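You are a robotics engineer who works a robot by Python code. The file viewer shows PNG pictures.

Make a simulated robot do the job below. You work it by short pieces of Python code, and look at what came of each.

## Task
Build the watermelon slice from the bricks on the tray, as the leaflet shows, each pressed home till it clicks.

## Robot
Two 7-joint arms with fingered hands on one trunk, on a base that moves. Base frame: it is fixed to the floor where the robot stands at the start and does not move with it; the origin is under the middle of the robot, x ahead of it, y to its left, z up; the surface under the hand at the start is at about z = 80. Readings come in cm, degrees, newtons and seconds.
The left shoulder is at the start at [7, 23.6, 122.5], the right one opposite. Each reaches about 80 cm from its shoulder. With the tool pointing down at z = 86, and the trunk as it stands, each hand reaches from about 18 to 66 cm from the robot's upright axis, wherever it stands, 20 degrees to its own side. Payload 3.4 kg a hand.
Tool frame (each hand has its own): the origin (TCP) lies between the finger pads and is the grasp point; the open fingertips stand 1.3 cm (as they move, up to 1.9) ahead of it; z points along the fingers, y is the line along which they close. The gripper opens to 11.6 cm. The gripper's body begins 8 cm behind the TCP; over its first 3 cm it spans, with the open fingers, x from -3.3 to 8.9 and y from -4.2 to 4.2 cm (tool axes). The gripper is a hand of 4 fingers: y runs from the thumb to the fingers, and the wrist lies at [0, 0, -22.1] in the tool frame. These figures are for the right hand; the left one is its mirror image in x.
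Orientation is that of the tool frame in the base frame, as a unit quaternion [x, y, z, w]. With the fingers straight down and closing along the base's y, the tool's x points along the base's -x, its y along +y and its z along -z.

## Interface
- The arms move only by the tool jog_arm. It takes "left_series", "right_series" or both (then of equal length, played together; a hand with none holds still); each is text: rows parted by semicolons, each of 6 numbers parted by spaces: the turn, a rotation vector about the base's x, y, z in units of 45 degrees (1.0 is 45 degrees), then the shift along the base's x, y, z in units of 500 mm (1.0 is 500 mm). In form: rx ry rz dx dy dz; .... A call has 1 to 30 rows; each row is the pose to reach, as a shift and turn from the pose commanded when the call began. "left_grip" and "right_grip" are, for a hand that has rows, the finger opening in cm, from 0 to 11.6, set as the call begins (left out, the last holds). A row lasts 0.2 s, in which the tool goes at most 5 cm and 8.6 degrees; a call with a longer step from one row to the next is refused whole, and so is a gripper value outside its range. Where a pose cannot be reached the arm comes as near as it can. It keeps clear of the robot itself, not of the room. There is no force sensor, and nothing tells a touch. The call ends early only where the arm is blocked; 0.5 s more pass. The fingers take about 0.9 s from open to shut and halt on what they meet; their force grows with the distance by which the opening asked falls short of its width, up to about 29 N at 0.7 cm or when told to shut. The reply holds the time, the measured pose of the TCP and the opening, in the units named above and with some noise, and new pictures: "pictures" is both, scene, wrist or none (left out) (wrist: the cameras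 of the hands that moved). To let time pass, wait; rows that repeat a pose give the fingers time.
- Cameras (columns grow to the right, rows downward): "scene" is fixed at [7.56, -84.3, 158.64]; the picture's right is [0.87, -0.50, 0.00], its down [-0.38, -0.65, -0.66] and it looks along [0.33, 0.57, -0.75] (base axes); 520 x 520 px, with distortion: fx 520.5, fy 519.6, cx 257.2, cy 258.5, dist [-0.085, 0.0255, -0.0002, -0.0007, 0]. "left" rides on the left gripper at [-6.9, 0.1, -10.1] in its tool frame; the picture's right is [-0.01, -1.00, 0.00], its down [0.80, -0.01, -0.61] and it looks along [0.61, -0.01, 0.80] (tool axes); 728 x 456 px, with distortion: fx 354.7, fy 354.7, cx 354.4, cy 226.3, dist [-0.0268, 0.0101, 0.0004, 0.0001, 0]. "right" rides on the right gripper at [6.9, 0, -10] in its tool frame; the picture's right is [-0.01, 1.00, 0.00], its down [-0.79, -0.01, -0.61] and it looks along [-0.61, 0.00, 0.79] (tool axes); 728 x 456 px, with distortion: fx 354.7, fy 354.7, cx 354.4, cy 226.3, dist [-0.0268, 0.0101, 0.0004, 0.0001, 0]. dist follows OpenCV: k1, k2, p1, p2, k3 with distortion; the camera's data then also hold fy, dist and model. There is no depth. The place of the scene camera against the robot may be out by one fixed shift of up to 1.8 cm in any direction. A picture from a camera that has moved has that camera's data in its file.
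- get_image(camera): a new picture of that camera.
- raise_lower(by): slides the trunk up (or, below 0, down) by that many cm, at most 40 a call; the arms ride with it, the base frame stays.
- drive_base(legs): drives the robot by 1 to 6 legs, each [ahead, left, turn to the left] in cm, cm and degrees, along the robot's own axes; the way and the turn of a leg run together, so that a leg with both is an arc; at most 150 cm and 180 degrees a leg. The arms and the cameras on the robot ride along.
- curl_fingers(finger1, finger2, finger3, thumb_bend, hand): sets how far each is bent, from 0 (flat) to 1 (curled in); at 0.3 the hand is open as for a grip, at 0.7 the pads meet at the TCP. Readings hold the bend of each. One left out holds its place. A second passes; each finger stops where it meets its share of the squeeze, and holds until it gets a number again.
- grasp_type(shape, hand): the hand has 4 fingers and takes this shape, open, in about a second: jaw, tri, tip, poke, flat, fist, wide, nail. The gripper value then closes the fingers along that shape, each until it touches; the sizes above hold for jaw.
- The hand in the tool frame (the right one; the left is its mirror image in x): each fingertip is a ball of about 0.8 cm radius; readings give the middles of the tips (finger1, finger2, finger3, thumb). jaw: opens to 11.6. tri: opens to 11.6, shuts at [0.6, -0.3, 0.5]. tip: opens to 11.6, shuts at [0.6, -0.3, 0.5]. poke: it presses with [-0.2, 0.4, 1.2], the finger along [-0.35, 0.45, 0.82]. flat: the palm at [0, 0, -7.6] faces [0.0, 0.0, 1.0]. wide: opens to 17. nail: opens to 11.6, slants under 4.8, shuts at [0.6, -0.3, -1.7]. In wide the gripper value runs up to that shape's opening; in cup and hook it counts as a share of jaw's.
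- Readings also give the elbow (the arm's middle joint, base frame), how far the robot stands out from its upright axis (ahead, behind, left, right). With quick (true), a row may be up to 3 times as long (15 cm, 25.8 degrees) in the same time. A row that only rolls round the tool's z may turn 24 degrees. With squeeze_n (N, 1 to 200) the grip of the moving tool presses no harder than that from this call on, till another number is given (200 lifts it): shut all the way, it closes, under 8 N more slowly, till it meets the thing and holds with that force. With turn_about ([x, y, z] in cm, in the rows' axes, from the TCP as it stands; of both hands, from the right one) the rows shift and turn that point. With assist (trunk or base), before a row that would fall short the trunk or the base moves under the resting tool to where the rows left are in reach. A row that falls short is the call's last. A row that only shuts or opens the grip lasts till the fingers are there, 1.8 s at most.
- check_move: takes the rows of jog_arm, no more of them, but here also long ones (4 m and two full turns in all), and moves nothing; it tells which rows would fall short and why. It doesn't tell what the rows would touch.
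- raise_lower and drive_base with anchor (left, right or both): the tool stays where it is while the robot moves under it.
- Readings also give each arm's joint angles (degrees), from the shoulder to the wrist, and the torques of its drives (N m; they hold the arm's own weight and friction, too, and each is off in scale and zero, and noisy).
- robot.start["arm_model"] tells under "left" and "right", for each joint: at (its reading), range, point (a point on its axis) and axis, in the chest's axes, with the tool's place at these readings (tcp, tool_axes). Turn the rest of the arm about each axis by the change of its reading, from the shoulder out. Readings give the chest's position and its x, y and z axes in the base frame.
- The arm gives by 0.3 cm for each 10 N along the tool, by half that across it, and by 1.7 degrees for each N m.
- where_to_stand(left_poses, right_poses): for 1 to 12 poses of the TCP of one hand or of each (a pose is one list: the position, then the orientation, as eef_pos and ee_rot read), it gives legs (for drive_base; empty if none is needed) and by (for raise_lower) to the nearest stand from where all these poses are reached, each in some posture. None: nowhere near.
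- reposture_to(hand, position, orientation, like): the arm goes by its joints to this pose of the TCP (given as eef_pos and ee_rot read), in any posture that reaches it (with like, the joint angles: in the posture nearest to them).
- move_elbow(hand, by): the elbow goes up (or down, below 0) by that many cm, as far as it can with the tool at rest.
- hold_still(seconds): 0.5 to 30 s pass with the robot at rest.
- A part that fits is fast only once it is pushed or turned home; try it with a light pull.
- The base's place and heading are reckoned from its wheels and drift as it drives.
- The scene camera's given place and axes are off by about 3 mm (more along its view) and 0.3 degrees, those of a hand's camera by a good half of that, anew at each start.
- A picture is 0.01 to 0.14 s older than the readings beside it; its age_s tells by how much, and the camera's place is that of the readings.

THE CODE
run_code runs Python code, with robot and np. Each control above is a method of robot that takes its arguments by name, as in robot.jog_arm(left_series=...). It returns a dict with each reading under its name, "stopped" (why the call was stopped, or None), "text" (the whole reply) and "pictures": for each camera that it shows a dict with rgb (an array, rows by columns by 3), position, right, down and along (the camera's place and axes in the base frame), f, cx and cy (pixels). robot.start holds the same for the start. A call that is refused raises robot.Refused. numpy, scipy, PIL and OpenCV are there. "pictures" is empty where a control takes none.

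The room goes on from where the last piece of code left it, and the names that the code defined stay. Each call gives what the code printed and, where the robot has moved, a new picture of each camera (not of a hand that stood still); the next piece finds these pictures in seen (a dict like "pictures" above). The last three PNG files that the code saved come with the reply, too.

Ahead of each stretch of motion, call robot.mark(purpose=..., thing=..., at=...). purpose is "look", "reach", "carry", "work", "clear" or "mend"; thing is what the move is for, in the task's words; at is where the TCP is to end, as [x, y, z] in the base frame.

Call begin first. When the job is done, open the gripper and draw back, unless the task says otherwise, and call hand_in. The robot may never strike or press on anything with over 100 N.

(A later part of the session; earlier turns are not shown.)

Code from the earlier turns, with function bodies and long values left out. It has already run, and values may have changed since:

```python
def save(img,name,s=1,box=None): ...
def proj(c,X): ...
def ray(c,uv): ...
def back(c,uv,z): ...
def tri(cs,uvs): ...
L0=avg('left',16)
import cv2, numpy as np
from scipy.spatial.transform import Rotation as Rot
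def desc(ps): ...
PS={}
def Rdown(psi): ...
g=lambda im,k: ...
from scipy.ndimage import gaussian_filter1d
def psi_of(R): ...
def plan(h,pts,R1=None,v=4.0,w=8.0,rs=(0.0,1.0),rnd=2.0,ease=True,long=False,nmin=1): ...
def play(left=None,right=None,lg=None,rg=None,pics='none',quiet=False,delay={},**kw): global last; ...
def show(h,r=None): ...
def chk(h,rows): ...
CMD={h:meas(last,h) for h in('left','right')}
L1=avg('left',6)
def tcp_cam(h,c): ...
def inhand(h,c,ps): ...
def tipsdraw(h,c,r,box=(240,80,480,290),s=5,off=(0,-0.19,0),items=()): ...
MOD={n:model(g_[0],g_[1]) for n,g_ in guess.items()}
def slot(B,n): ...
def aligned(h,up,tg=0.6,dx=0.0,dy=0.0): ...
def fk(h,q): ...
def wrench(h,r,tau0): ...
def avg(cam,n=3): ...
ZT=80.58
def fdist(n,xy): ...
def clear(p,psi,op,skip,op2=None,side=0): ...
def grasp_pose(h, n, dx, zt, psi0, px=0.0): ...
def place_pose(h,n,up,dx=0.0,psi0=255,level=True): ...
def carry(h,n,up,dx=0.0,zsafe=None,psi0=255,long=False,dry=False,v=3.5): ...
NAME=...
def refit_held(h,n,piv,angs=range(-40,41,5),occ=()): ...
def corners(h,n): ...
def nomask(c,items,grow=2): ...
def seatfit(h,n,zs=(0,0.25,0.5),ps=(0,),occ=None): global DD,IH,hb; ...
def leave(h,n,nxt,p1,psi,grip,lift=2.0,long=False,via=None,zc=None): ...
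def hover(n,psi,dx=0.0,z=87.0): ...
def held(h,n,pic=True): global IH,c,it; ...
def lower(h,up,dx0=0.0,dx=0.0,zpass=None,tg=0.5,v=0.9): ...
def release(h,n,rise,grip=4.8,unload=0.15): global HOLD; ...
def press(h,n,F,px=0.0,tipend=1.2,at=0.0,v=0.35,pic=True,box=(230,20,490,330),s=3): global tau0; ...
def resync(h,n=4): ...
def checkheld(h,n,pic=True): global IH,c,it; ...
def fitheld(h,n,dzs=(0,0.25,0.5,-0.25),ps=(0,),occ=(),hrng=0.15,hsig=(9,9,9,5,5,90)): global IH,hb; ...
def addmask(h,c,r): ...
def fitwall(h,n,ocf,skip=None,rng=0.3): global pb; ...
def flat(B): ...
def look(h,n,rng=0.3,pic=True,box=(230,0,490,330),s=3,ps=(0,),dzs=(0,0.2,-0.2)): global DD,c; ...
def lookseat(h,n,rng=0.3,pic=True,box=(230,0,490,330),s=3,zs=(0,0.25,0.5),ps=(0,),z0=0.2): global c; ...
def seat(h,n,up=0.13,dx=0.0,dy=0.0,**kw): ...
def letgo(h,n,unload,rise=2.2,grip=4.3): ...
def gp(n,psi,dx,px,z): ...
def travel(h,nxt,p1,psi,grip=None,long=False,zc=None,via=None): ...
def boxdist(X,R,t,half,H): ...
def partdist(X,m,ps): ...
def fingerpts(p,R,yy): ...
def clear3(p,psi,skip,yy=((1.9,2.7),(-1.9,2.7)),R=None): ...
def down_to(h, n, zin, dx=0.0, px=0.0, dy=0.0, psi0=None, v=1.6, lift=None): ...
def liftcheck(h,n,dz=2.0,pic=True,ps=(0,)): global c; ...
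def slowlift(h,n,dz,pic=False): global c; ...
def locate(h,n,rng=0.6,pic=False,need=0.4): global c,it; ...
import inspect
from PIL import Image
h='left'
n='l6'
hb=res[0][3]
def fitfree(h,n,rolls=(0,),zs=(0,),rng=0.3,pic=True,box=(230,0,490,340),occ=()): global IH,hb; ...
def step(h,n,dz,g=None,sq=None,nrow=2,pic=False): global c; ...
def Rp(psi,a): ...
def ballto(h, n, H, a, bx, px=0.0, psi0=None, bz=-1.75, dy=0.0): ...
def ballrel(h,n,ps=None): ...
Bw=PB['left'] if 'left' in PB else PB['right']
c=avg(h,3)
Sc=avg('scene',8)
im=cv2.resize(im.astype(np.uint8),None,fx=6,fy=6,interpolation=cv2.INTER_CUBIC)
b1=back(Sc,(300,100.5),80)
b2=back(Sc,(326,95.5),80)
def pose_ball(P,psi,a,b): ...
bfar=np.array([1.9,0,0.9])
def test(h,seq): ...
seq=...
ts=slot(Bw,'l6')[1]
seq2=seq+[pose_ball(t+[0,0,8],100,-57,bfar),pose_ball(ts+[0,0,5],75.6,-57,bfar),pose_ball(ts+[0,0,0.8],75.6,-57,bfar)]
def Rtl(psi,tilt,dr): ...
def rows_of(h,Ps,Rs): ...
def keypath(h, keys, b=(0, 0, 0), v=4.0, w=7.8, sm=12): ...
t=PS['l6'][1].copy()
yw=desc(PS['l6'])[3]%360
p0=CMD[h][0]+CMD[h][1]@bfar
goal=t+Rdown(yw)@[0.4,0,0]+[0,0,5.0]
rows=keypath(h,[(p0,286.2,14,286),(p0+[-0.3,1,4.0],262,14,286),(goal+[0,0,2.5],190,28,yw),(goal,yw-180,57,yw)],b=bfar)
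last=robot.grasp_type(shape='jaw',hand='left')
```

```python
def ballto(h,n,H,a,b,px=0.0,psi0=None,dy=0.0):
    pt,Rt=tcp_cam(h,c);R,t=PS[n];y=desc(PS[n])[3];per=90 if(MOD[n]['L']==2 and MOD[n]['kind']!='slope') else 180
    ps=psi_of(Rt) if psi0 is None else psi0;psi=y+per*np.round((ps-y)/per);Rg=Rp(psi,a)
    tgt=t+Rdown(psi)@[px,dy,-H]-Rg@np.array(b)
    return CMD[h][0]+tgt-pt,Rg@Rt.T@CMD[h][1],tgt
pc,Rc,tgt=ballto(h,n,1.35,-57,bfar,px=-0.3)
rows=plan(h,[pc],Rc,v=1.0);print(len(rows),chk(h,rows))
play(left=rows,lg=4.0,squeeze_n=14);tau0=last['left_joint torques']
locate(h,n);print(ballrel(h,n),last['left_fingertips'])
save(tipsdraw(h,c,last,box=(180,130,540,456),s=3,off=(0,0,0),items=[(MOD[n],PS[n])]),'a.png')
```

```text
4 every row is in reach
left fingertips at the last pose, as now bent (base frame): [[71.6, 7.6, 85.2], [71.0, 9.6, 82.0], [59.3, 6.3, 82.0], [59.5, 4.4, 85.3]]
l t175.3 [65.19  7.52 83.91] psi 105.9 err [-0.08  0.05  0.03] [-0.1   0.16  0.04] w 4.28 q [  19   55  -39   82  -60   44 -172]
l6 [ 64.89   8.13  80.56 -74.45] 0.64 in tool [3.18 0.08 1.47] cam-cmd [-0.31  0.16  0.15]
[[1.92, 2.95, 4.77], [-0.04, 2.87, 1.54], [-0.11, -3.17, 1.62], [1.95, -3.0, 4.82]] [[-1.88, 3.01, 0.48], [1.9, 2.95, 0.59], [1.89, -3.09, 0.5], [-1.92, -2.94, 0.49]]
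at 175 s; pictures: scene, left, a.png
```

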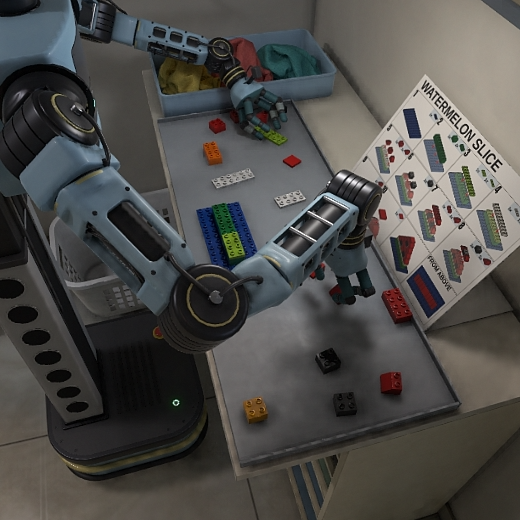

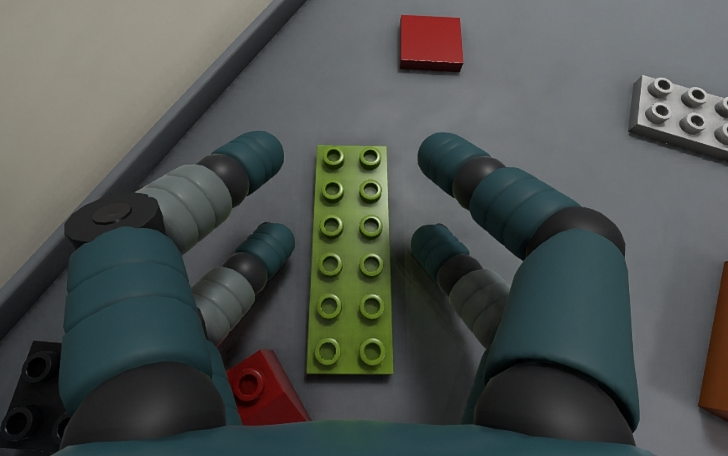

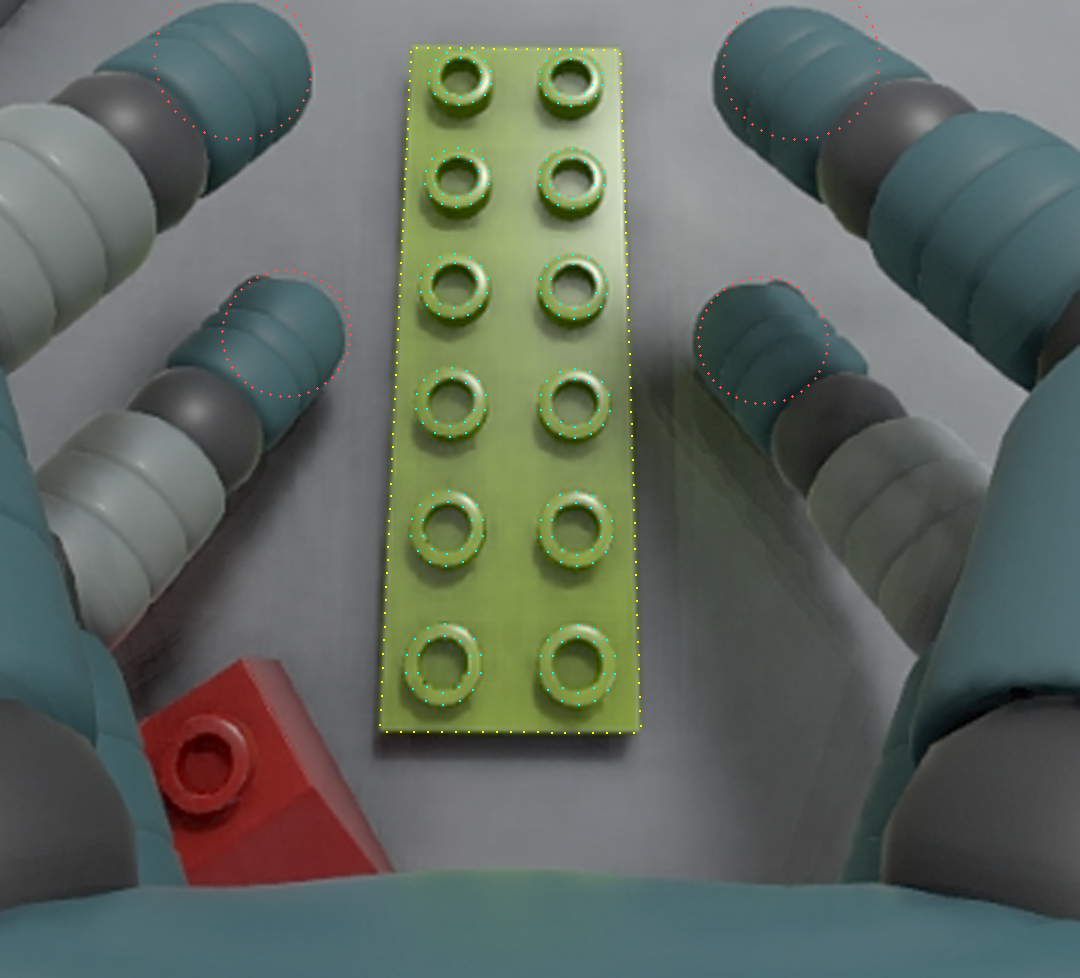

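```python
bfar=np.array([1.9,0,0.52])
pc,Rc,tgt=ballto(h,n,0.68,-57,bfar,px=-0.1,dy=0.04)
play(left=plan(h,[pc],Rc,v=0.4,ease=False),lg=3.6)
locate(h,n);print(ballrel(h,n),wrench(h,last,tau0)[0])
IH=inhand(h,c,PS[n])
play(left=np.zeros((1,6)),lg=2.0,squeeze_n=3);print(wrench(h,last,tau0)[0])
c=avg(h,3);addmask(h,c,last);fitfree(h,n,box=(180,130,540,456));print(ballrel(h,n,hb[0][1]),last['left_bend'])
```

```text
l t176.5 [65.38  7.4  83.32] psi 105.3 err [-0.05  0.09  0.35] [-0.26  0.   -0.05] w 3.58 q [  17   52  -34   80  -65   47 -172]
l6 [ 64.99   8.14  80.56 -74.45] 0.63 in tool [ 2.89 -0.08  1.07] cam-cmd [-0.2   0.21  0.6 ]
[[2.08, 2.61, 4.36], [0.03, 2.62, 1.21], [-0.04, -2.56, 1.17], [2.14, -2.53, 4.37]] [-0.8  1.9 11.9]
l t177.9 [65.32  7.35 83.59] psi 105.2 err [-0.11  0.04  0.62] [-0.18 -0.06 -0.  ] w 1.98 q [  17   52  -34   80  -65   47 -172]
[-1.3  2.5 14.9]
 free 0.6 [ 65.12   8.16  80.58 -74.42  -0.21  -0.47] in tool [2.96 0.04 1.16] [179.4 -56.8 179.9] [[-1.81, 1.63, 0.36], [1.91, 1.77, 0.43], [1.91, -1.78, 0.44], [-1.85, -1.7, 0.46]]
[[1.94, 1.53, 4.45], [-0.04, 1.71, 1.3], [-0.03, -1.84, 1.25], [2.04, -1.8, 4.39]] [0.65, 0.64, 0.63, 0.63]
at 178 s; pictures: scene, left, a.png
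```

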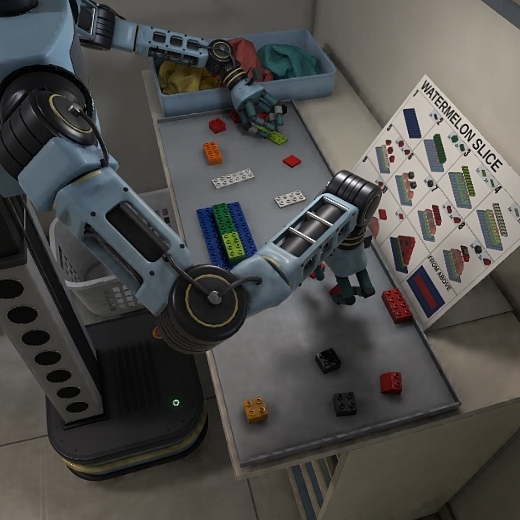

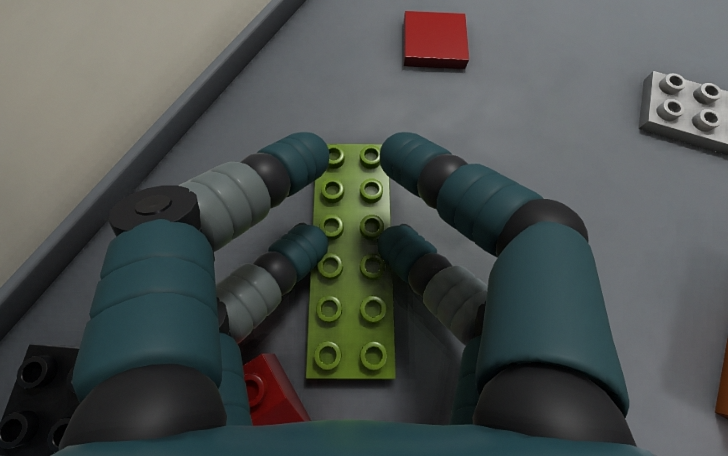

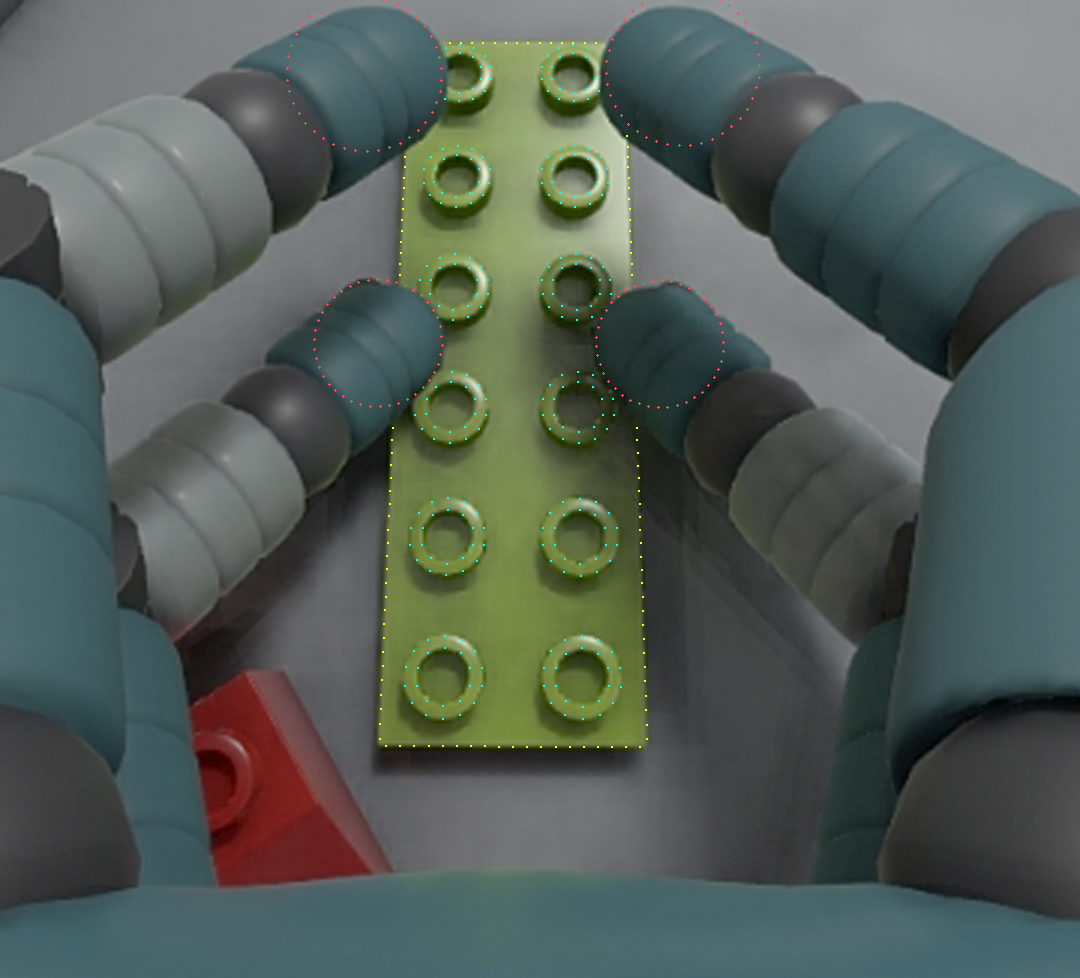

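```python
play(left=np.zeros((1,6)),lg=0.6,squeeze_n=10);print(wrench(h,last,tau0)[0])
c=avg(h,3);addmask(h,c,last);fitfree(h,n,zs=(0,0.2),box=(180,130,540,456));print(ballrel(h,n,hb[0][1]),last['left_bend'])
```

```text
l t179.4 [65.37  7.72 83.51] psi 105.2 err [-0.06  0.41  0.54] [0.35 0.05 0.07] w 0.93 q [  17   52  -34   80  -65   47 -171]
[-3.3  8.  14.5]
 free 0.57 [ 65.14   8.45  80.58 -74.29   0.51  -0.41] in tool [2.98 0.   1.19] [179.6 -57.  179.8] [[-1.9, 0.17, -0.01], [1.85, 1.25, 0.38], [1.94, -1.22, 0.31], [-1.92, -0.89, 0.26]]
[[1.64, 0.12, 4.75], [-0.07, 1.23, 1.4], [-0.18, -1.23, 1.34], [1.88, -0.94, 4.61]] [0.74, 0.68, 0.68, 0.68]
at 179 s; pictures: scene, left, a.png
```

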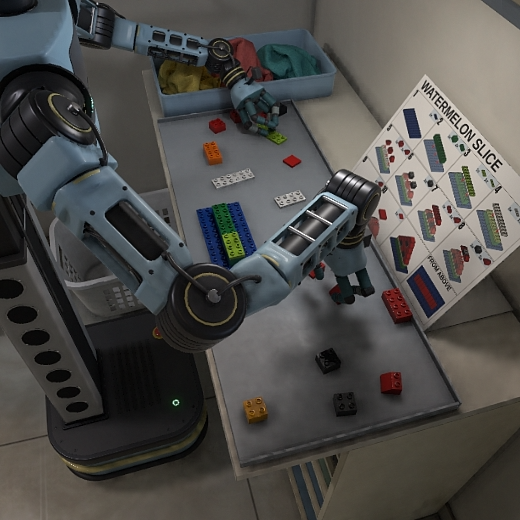

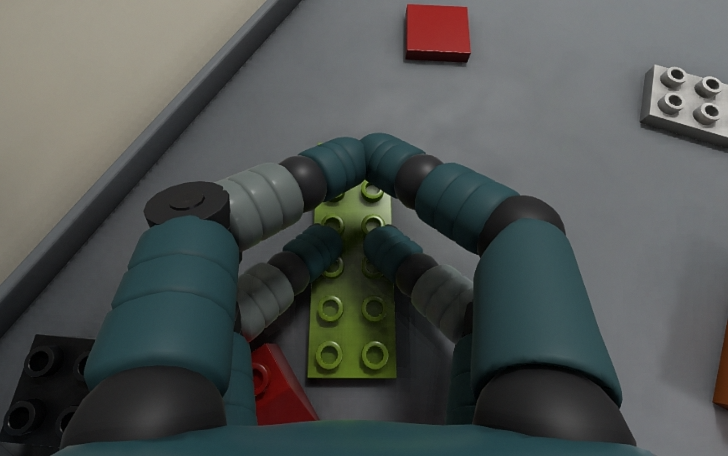

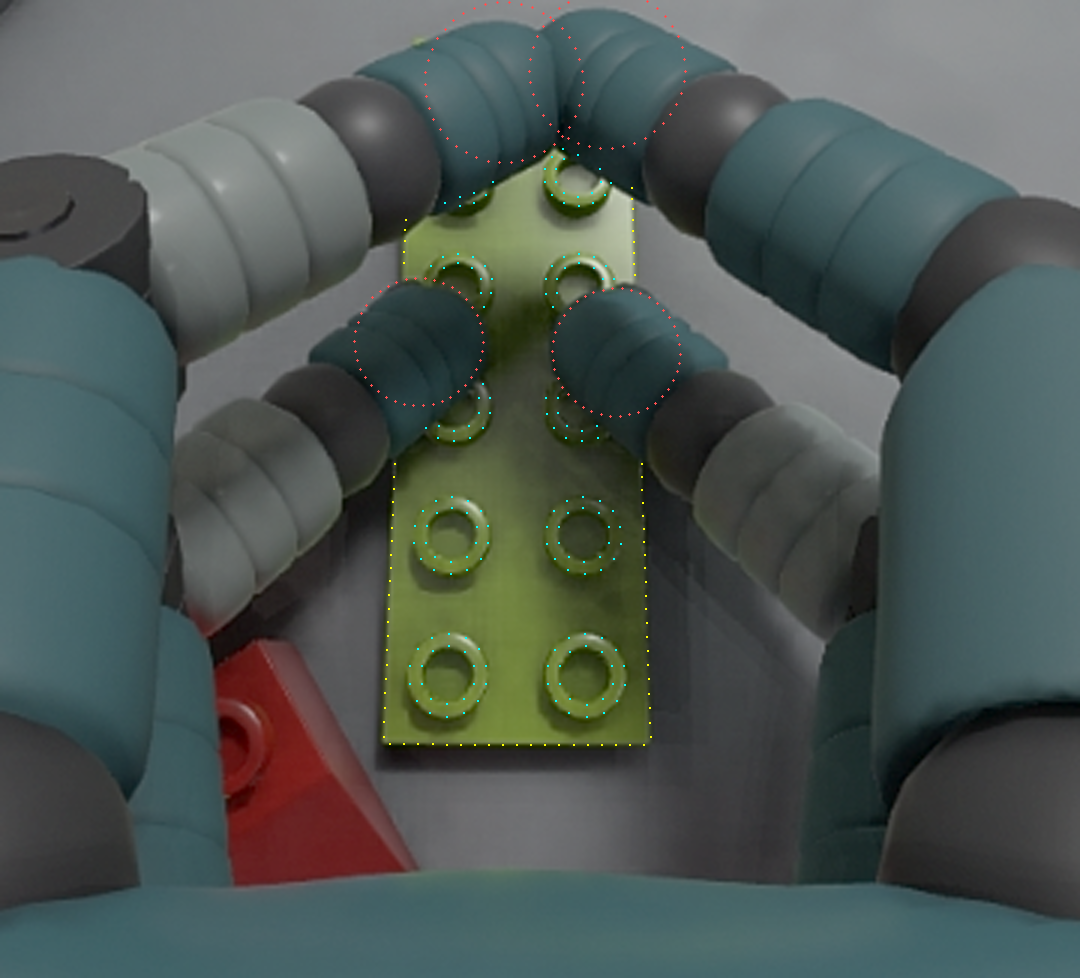

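```python
robot.mark(purpose='carry',thing=NAME[n],at=(CMD[h][0]+[0,0,1.7]).round(1).tolist())
rows=np.zeros((4,6));rows[:,5]=np.array([0.35,0.7,1.15,1.7])/50
play(left=rows);print(wrench(h,last,tau0)[0])
c=avg(h,3);addmask(h,c,last)
IHs=IH;IH=(IH[0],IH[1]+np.array([0.839,0,0.545])*0.5);fitfree(h,n,zs=(0,-0.4,0.4),rng=0.6,box=(180,130,540,456));print(ballrel(h,n,hb[0][1]),last['left_bend'])
```

```text
l t180.7 [65.35  7.4  84.66] psi 105.5 err [-0.08  0.09 -0.01] [-0.11  0.21 -0.05] w 0.66 q [  17   54  -34   83  -65   46 -169]
[-1.2  0.6  0.8]
 free 0.59 [ 65.01   8.25  80.54 -74.09   0.13   0.15] in tool [3.97 0.16 1.67] [-179.2  -57.2  179.3] [[-1.97, 0.96, 0.39], [1.88, 0.99, 0.37], [1.87, -0.94, 0.36], [-1.82, -1.07, 0.31]]
[[2.15, 0.8, 5.69], [0.04, 0.84, 2.46], [0.03, -1.09, 2.48], [1.98, -1.23, 5.61]] [0.69, 0.69, 0.69, 0.68]
at 181 s; pictures: scene, left, a.png
```

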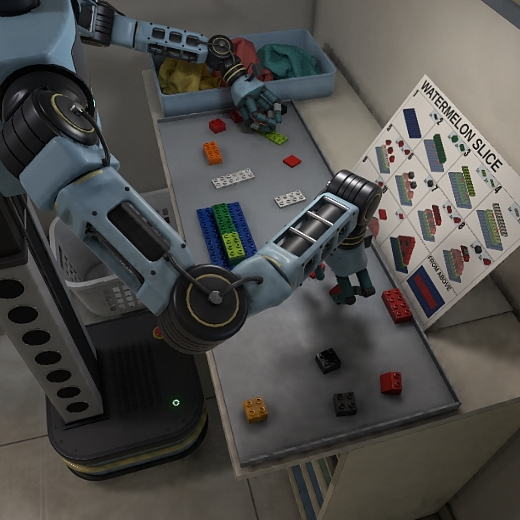

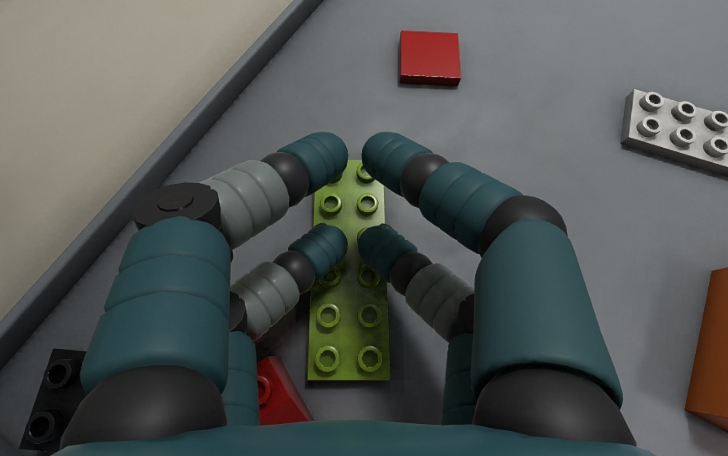

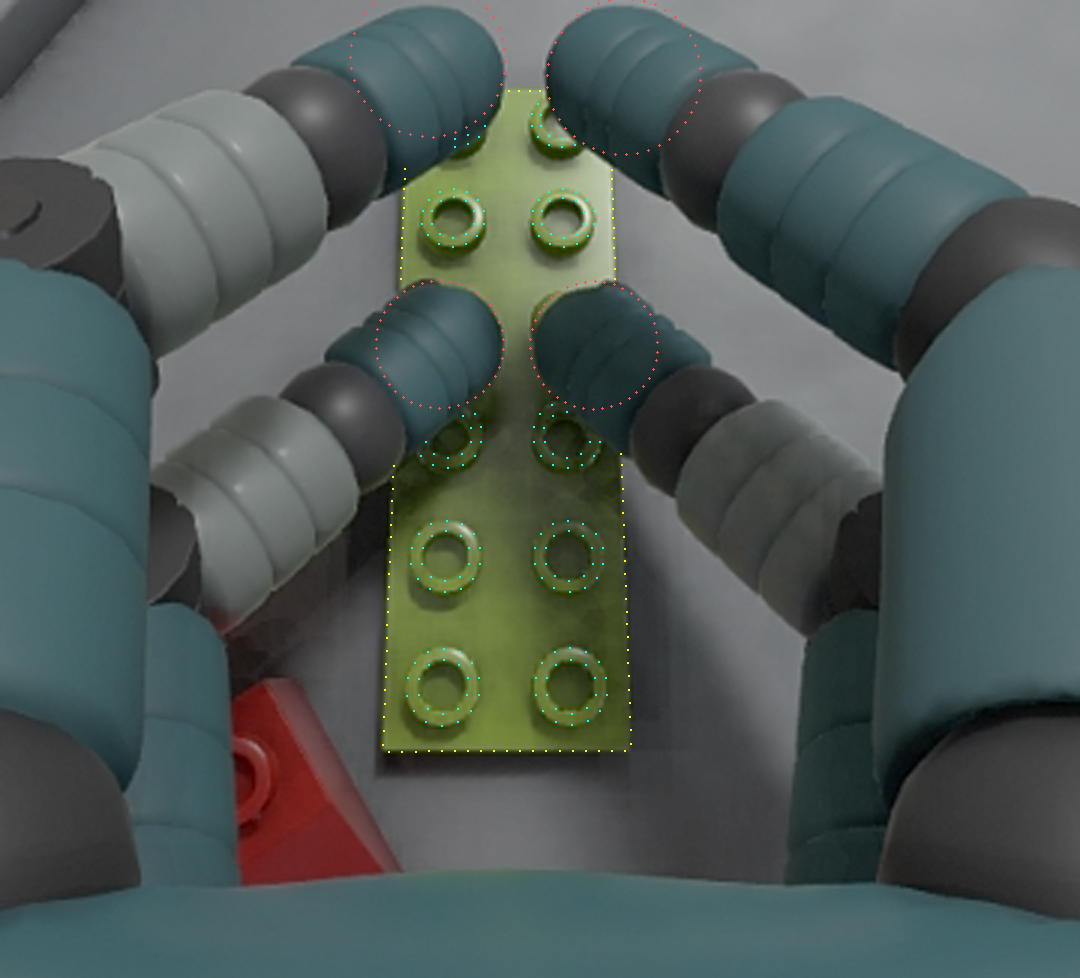

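```python
PS[n]=flat(hb[0][1]);t=PS[n][1].copy();t[2]=ZT;yw=desc(PS[n])[3]%360
goal=t+[0,0,5.4]
rows=keypath(h,[(CMD[h][0],105.5,57,285.5),(CMD[h][0]+[0,0,1.8],105.5,45,285.5),(goal,yw-180,0,285.5)])
print(len(rows),chk(h,rows))
ts=slot(Bw,'l6')[1]
print(test(h,[(goal,Rdown(105)),(t,Rdown(105)),(ts+[0,0,5],Rdown(75.6)),(ts,Rdown(75.6))]))
robot.mark(purpose='mend',thing=NAME[n],at=t.round(1).tolist())
play(left=rows,squeeze_n=10)
last=robot.grasp_type(shape='nail',hand='left');show(h)
locate(h,n)
```

```text
8 every row is in reach
left fingertips at the last pose, as now bent (base frame): [[66.5, 6.7, 85.6], [65.5, 10.3, 85.6], [63.6, 9.8, 85.6], [64.5, 6.1, 85.7]]
every row is in reach
left fingertips at the last pose, as now bent (base frame): [[40.4, -17.5, 82.8], [41.4, -13.9, 82.8], [39.5, -13.4, 82.8], [38.4, -17.0, 82.8]]
l t182.7 [65.01  8.2  86.02] psi 105.8 err [-0.   -0.05  0.04] [-0.34  0.12 -0.06] w 0.66 q [  54   43  -63   85 -115   88 -115]
l t183.6 [64.98  8.2  86.01] psi 105.7 err [-0.03 -0.05  0.03] [-0.34  0.12 -0.22] w 11.4 q [  54   43  -63   85 -115   88 -115]
l6 [ 65.14   8.48  80.6  -74.31] 0.72 in tool [0.12 0.34 5.53] cam-cmd [-0.15  0.03  0.16]
at 184 s; pictures: scene, left
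```

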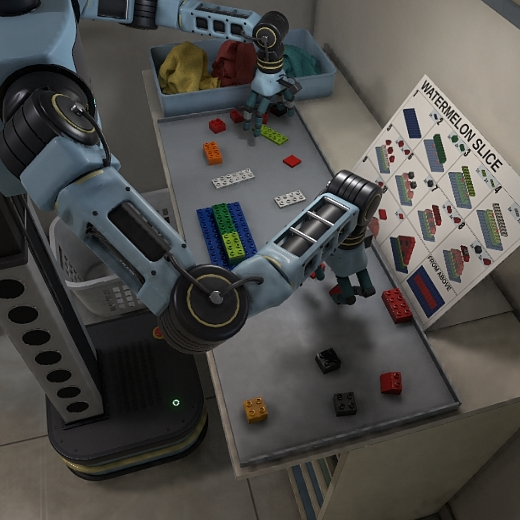

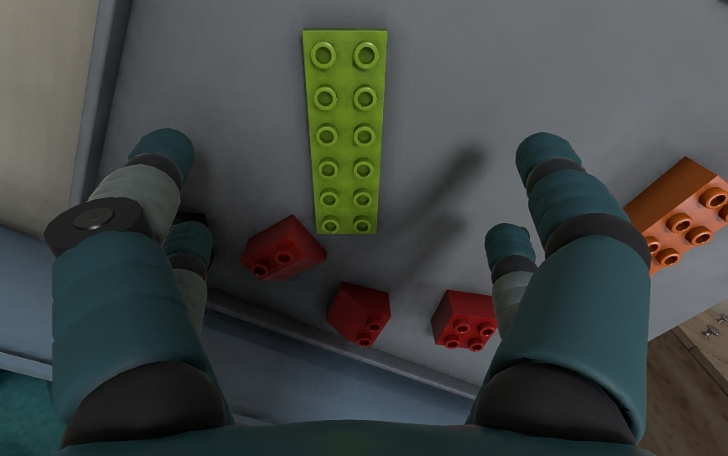

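```python
pc,Rc,tgt=ballto(h,n,0.9,0,(0,0,0))
print(clear3(tgt-[0,0,1.3],psi_of(Rc),n))
play(left=plan(h,[pc+[0,0,2.2],pc],Rc,v=0.9,rs=(0,0.5)),lg=3.5,squeeze_n=10);tau0=last['left_joint torques']
locate(h,n);print(ballrel(h,n))
pc,Rc,tgt=ballto(h,n,-0.52,0,(0,0,0))
play(left=plan(h,[pc+[0,0,0.7],pc],Rc,v=0.6,rs=(0,0.5),rnd=0.3))
locate(h,n);print(ballrel(h,n),wrench(h,last,tau0)[0])
save(tipsdraw(h,c,last,box=(230,20,490,340),s=3,off=(0,0,0),items=[(MOD[n],PS[n])]),'a.png')
```

```text
[(0.9, 's8'), (4.9, 's8'), (4.4, 'k3'), (7.1, 't')]
l t185.4 [65.39  8.49 81.33] psi 105.7 err [ 0.1   0.04 -0.01] [-0.49  0.28 -0.3 ] w 3.06 q [  51   41  -65   79 -118   82 -118]
l6 [ 65.11   8.4   80.52 -74.22] 0.62 in tool [-0.11 -0.1   0.82] cam-cmd [-0.11  0.09 -0.01]
[[1.78, 2.45, 2.52], [-2.0, 2.52, 2.41], [-1.97, -2.19, 2.56], [1.77, -2.25, 2.54]]
l t186.4 [65.19  8.48 80.14] psi 106.3 err [-0.03  0.16  0.14] [-0.09  0.46  0.2 ] w 3.45 q [  50   40  -66   77 -119   81 -117]
l6 [ 65.13   8.52  80.55 -74.3 ] 0.62 in tool [ 0.05  0.07 -0.5 ] cam-cmd [-0.15  0.14  0.05]
[[1.9, 2.42, 1.16], [-1.9, 2.36, 1.22], [-1.83, -2.53, 1.2], [1.98, -2.52, 1.24]] [-1.   1.   1.1]
at 186 s; pictures: scene, left, a.png
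```

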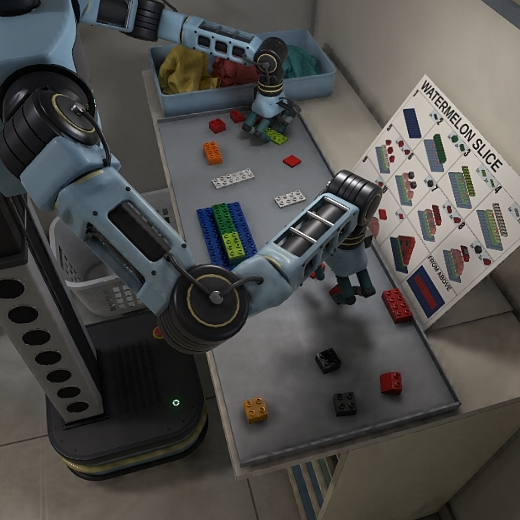

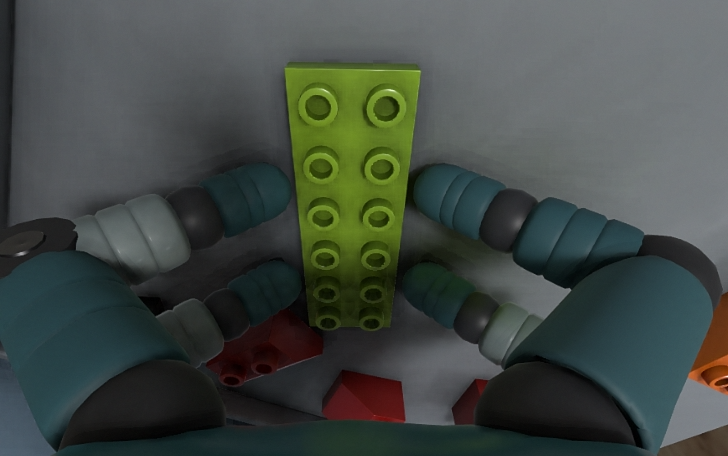

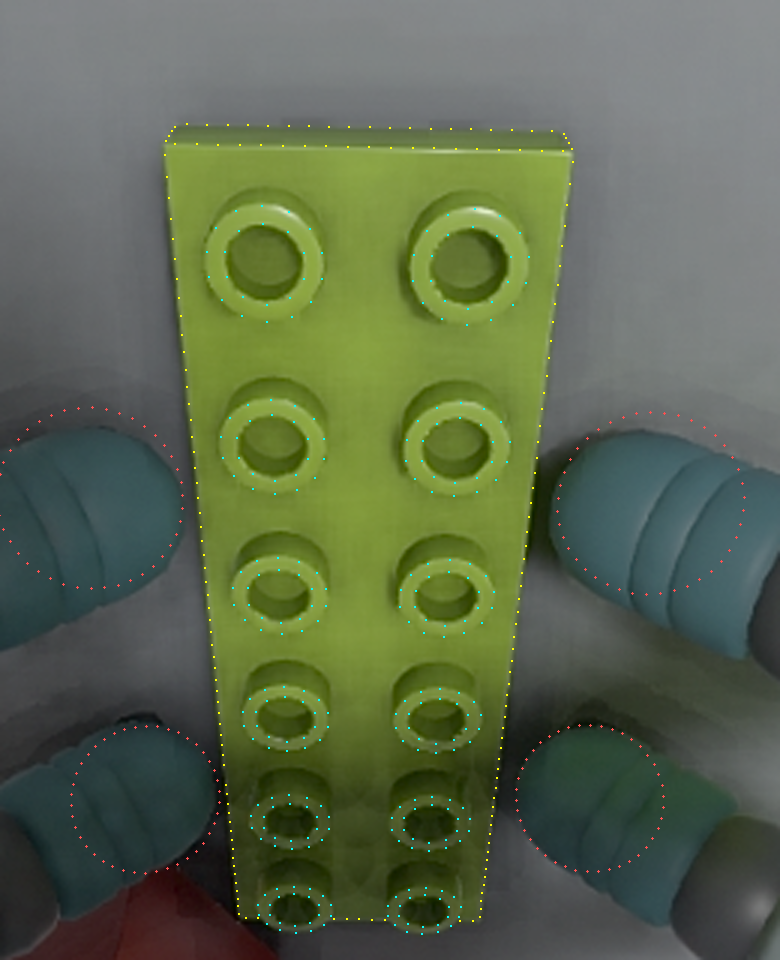

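```python
IH=inhand(h,c,PS[n])
play(left=np.zeros((1,6)),lg=2.25,squeeze_n=2.5);print(wrench(h,last,tau0)[0])
c=avg(h,3);addmask(h,c,last);fitfree(h,n,pic=False);print(ballrel(h,n,hb[0][1]),last['left_bend'])
robot.mark(purpose='carry',thing=NAME[n],at=(CMD[h][0]+[0,0,1.0]).round(1).tolist())
rows=np.zeros((4,6));rows[:,5]=np.array([0.15,0.35,0.65,1.0])/50
play(left=rows);print(wrench(h,last,tau0)[0])
c=avg(h,3);addmask(h,c,last);fitfree(h,n,zs=(0,0.4,0.9),box=(230,20,490,340));print(ballrel(h,n,hb[0][1]),last['left_bend'])
```

```text
l t187.4 [65.22  8.29 80.17] psi 106.3 err [-0.   -0.03  0.17] [-0.16  0.37  0.2 ] w 2.32 q [  50   40  -66   78 -119   81 -117]
[-0.6  1.1  3.2]
 free 0.58 [ 65.1    8.41  80.54 -74.19   0.26   0.07] in tool [ 0.07  0.07 -0.35] [ 179.8   -0.1 -179.6] [[-1.9, 1.91, -1.79], [1.88, 1.86, -1.79], [1.95, -1.95, -1.79], [-1.91, -1.87, -1.85]]
[[1.95, 1.85, 1.45], [-1.83, 1.78, 1.45], [-1.87, -2.04, 1.44], [1.99, -1.93, 1.5]] [0.68, 0.67, 0.68, 0.48]
l t188.6 [65.09  8.39 80.9 ] psi 106.3 err [-0.13  0.07 -0.1 ] [-0.16  0.37  0.2 ] w 2.13 q [  50   40  -65   79 -118   82 -116]
[-0.3 -0.3 -1. ]
 free 0.59 [ 64.96   8.42  80.65 -74.56   0.11  -0.15] in tool [0.07 0.12 0.42] [ 179.8    0.1 -179.2] [[-1.9, 1.91, -1.79], [1.88, 1.86, -1.79], [1.97, -1.76, -1.85], [-1.91, -1.93, -1.68]]
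[[1.95, 1.81, 2.21], [-1.83, 1.7, 2.22], [-1.87, -1.92, 2.26], [2.01, -2.03, 2.09]] [0.68, 0.67, 0.68, 0.48]
at 189 s; pictures: scene, left, a.png
```

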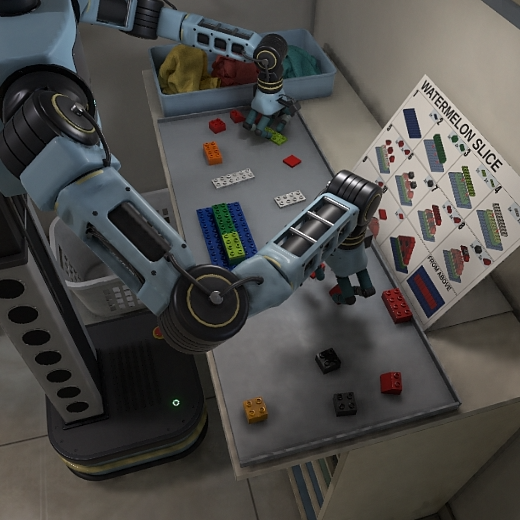

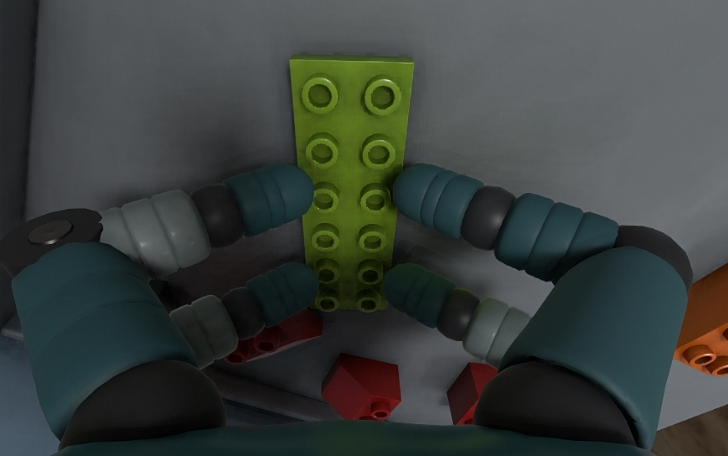

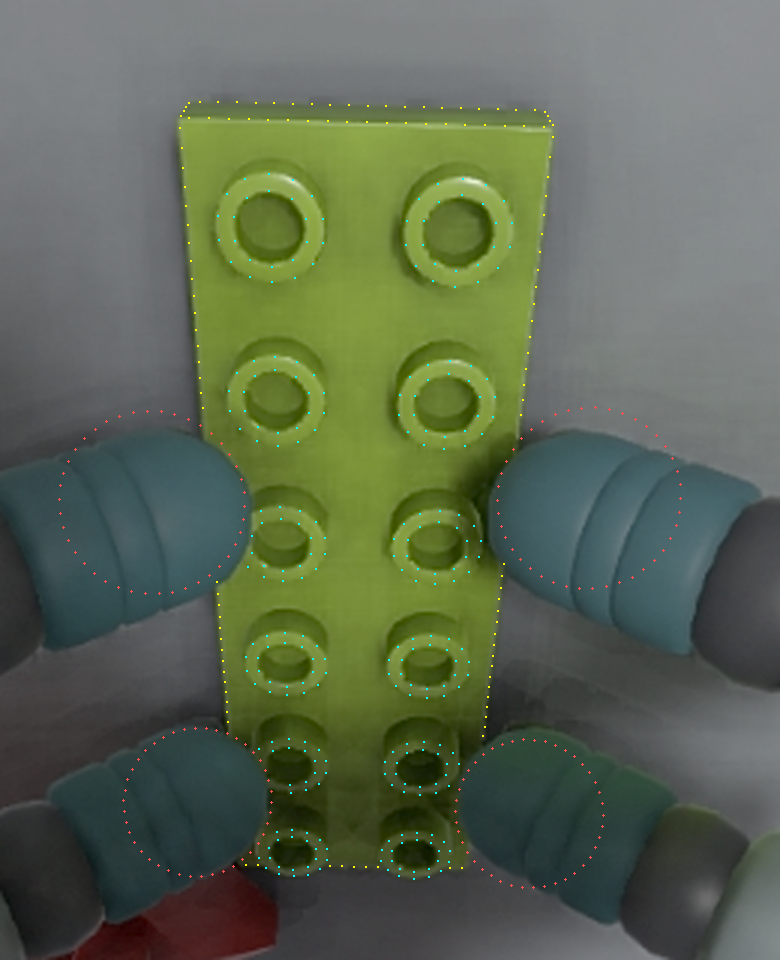

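```python
PS[n]=flat(hb[0][1]);bfn=np.array([1.9,0,-1.78])
pc,Rc,tgt=ballto(h,n,2.2,-10,bfn)
robot.mark(purpose='mend',thing=NAME[n],at=(tgt-[0,0,0.8]).round(1).tolist())
play(left=plan(h,[pc],Rc,v=0.7,w=4),lg=2.6,squeeze_n=10);tau0=last['left_joint torques']
locate(h,n);print(ballrel(h,n))
pc,Rc,tgt=ballto(h,n,1.33,-10,bfn)
play(left=plan(h,[pc+[0,0,0.5],pc],Rc,v=0.4,rs=(0,0.5),rnd=0.2,ease=False))
locate(h,n);print(ballrel(h,n),wrench(h,last,tau0)[0]);IH=inhand(h,c,PS[n])
play(left=np.zeros((3,6)),lg=1.92,squeeze_n=3);print(wrench(h,last,tau0)[0])
c=avg(h,3);addmask(h,c,last);fitfree(h,n,zs=(0,0.15),box=(230,60,490,380));print(ballrel(h,n,hb[0][1]),last['left_bend'])
```

```text
l t189.8 [65.96  6.32 81.39] psi 105.2 err [0.06 0.   0.03] [-0.12  0.14 -0.11] w 2.58 q [  48   43  -62   81 -114   74 -120]
l6 [ 65.11   8.44  80.5  -74.68] 0.62 in tool [ 2.23 -0.13  0.52] cam-cmd [-0.12  0.12  0.03]
[[3.64, 2.2, 2.89], [-0.12, 2.17, 2.34], [-0.01, -2.0, 2.24], [3.69, -2.03, 2.91]]
l t190.7 [65.7   6.15 80.46] psi 105.2 err [-0.11 -0.06  0.09] [-0.   -0.12 -0.17] w 2.58 q [  47   42  -62   80 -114   72 -120]
l6 [ 65.02   8.42  80.51 -74.64] 0.6 in tool [ 2.22  0.02 -0.45] cam-cmd [-0.21  0.02  0.07]
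[[3.8, 2.06, 1.93], [0.03, 2.02, 1.38], [0.11, -2.12, 1.39], [3.84, -2.17, 1.95]] [-0.7  1.   2. ]
l t191.6 [65.75  6.23 80.57] psi 105.2 err [-0.06  0.02  0.2 ] [-0.23  0.34 -0.22] w 1.97 q [  47   42  -62   80 -114   72 -121]
[0.2 0.3 4.9]
 free 0.63 [ 65.08   8.35  80.5  -74.59   0.23   0.18] in tool [ 2.27  0.04 -0.37] [-179.8  -10.4  179.9] [[-1.92, 1.73, -1.71], [1.9, 1.82, -1.77], [1.86, -1.78, -1.76], [-1.86, -1.91, -1.74]]
[[3.88, 1.7, 2.06], [0.11, 1.79, 1.43], [0.15, -1.81, 1.44], [3.81, -1.94, 2.1]] [0.69, 0.68, 0.68, 0.48]
at 192 s; pictures: scene, left, a.png
```

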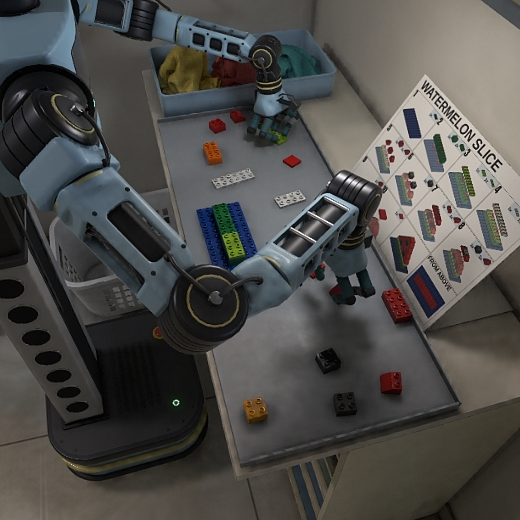

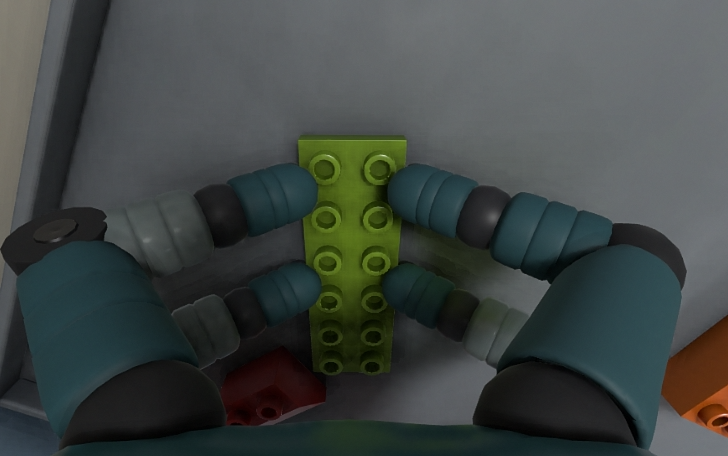

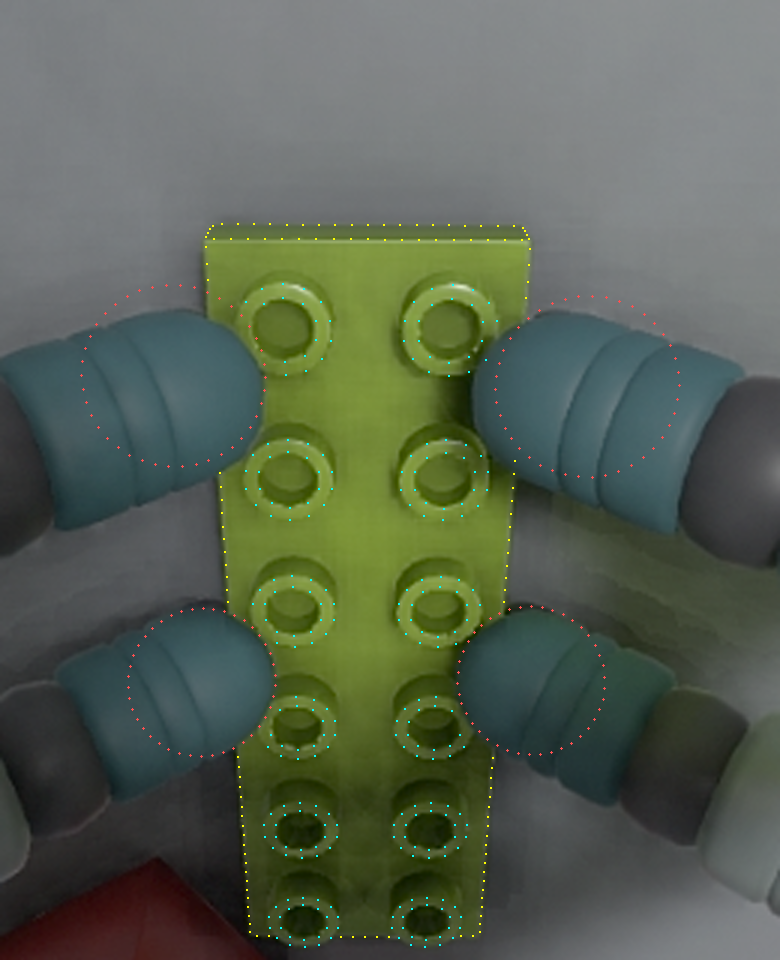

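```python
play(left=np.array([[0,0,0,0,0,z/50] for z in(0.12,0.25,0.4,0.55)]));print(wrench(h,last,tau0)[0])
c=avg(h,3);addmask(h,c,last);fitfree(h,n,zs=(0,0.2,0.4),box=(230,60,490,380));print(ballrel(h,n,hb[0][1]),last['left_bend'])
```

```text
l t192.8 [65.74  6.1  81.08] psi 105.2 err [-0.07 -0.11  0.16] [-0.39  0.32 -0.22] w 1.9 q [  47   42  -62   80 -114   73 -120]
[ 0.9 -0.1 -1.7]
 free 0.6 [ 65.12   8.43  80.64 -74.71   0.29   0.07] in tool [ 2.25  0.03 -0.01] [-179.8  -10.6  180. ] [[-1.92, 1.85, -1.71], [1.88, 1.71, -1.7], [1.93, -1.78, -1.74], [-1.86, -1.91, -1.74]]
[[3.79, 1.83, 2.43], [0.06, 1.69, 1.73], [-0.0, -1.8, 1.77], [3.72, -1.93, 2.47]] [0.69, 0.68, 0.68, 0.48]
at 193 s; pictures: scene, left, a.png
```

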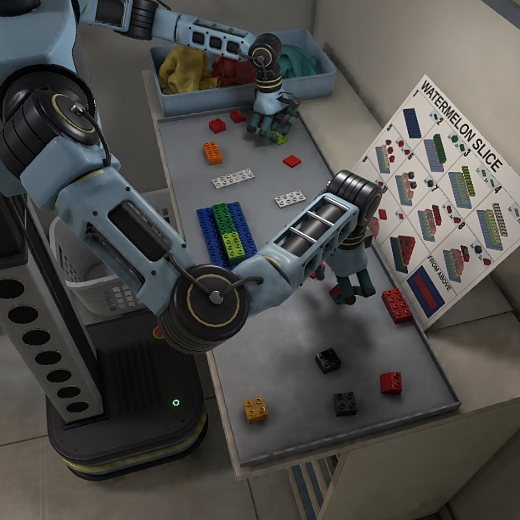

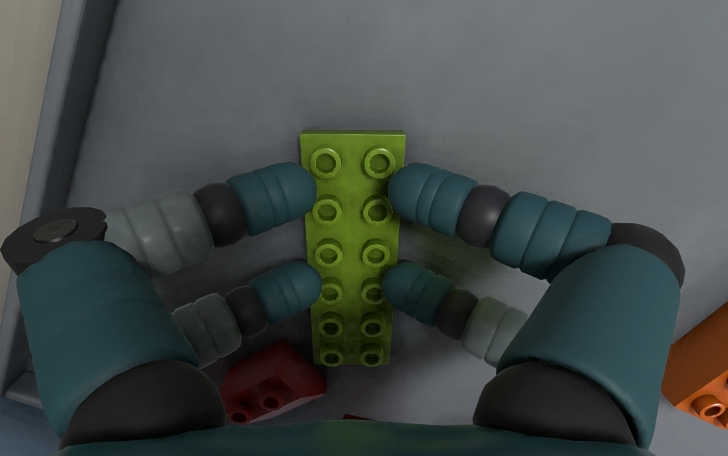

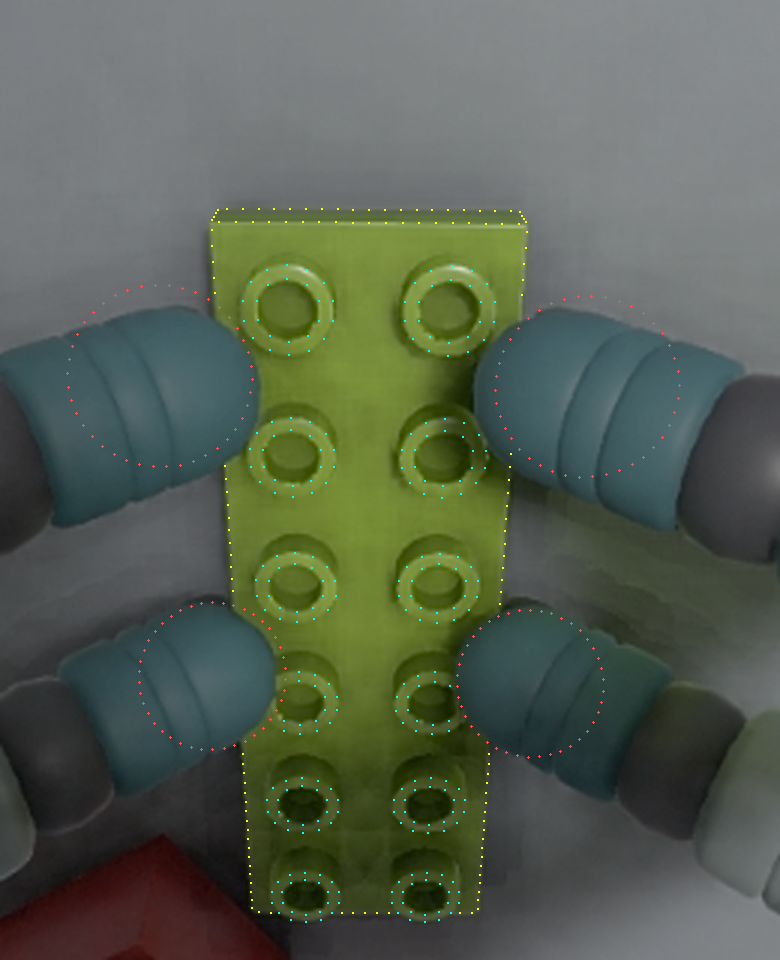

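```python
play(left=np.array([[0,0,0,0,0,z/50] for z in(-0.25,-0.45)]))
play(left=np.zeros((4,6)),lg=1.5,squeeze_n=4);print(wrench(h,last,tau0)[0])
c=avg(h,3);addmask(h,c,last);fitfree(h,n,zs=(0,-0.15,-0.3),box=(230,60,490,380));print(ballrel(h,n,hb[0][1]),last['left_bend'])
```

```text
l t193.5 [65.77  6.26 80.65] psi 105.2 err [-0.04  0.05  0.18] [-0.23  0.34 -0.22] w 1.89 q [  47   42  -62   80 -114   72 -121]
l t194.9 [65.75  6.27 80.67] psi 105.2 err [-0.06  0.06  0.2 ] [-0.23  0.34 -0.22] w 1.64 q [  47   42  -62   80 -114   73 -121]
[0.  0.6 5.3]
 free 0.63 [ 65.15   8.46  80.52 -74.71   0.27   0.09] in tool [ 2.21  0.03 -0.26] [-179.7  -10.3 -180. ] [[-1.91, 1.55, -1.79], [1.93, 1.73, -1.67], [1.84, -1.79, -1.68], [-1.86, -1.46, -1.8]]
[[3.77, 1.53, 2.24], [0.02, 1.71, 1.43], [0.11, -1.81, 1.47], [3.72, -1.48, 2.25]] [0.71, 0.69, 0.69, 0.48]
at 195 s; pictures: scene, a.png
```

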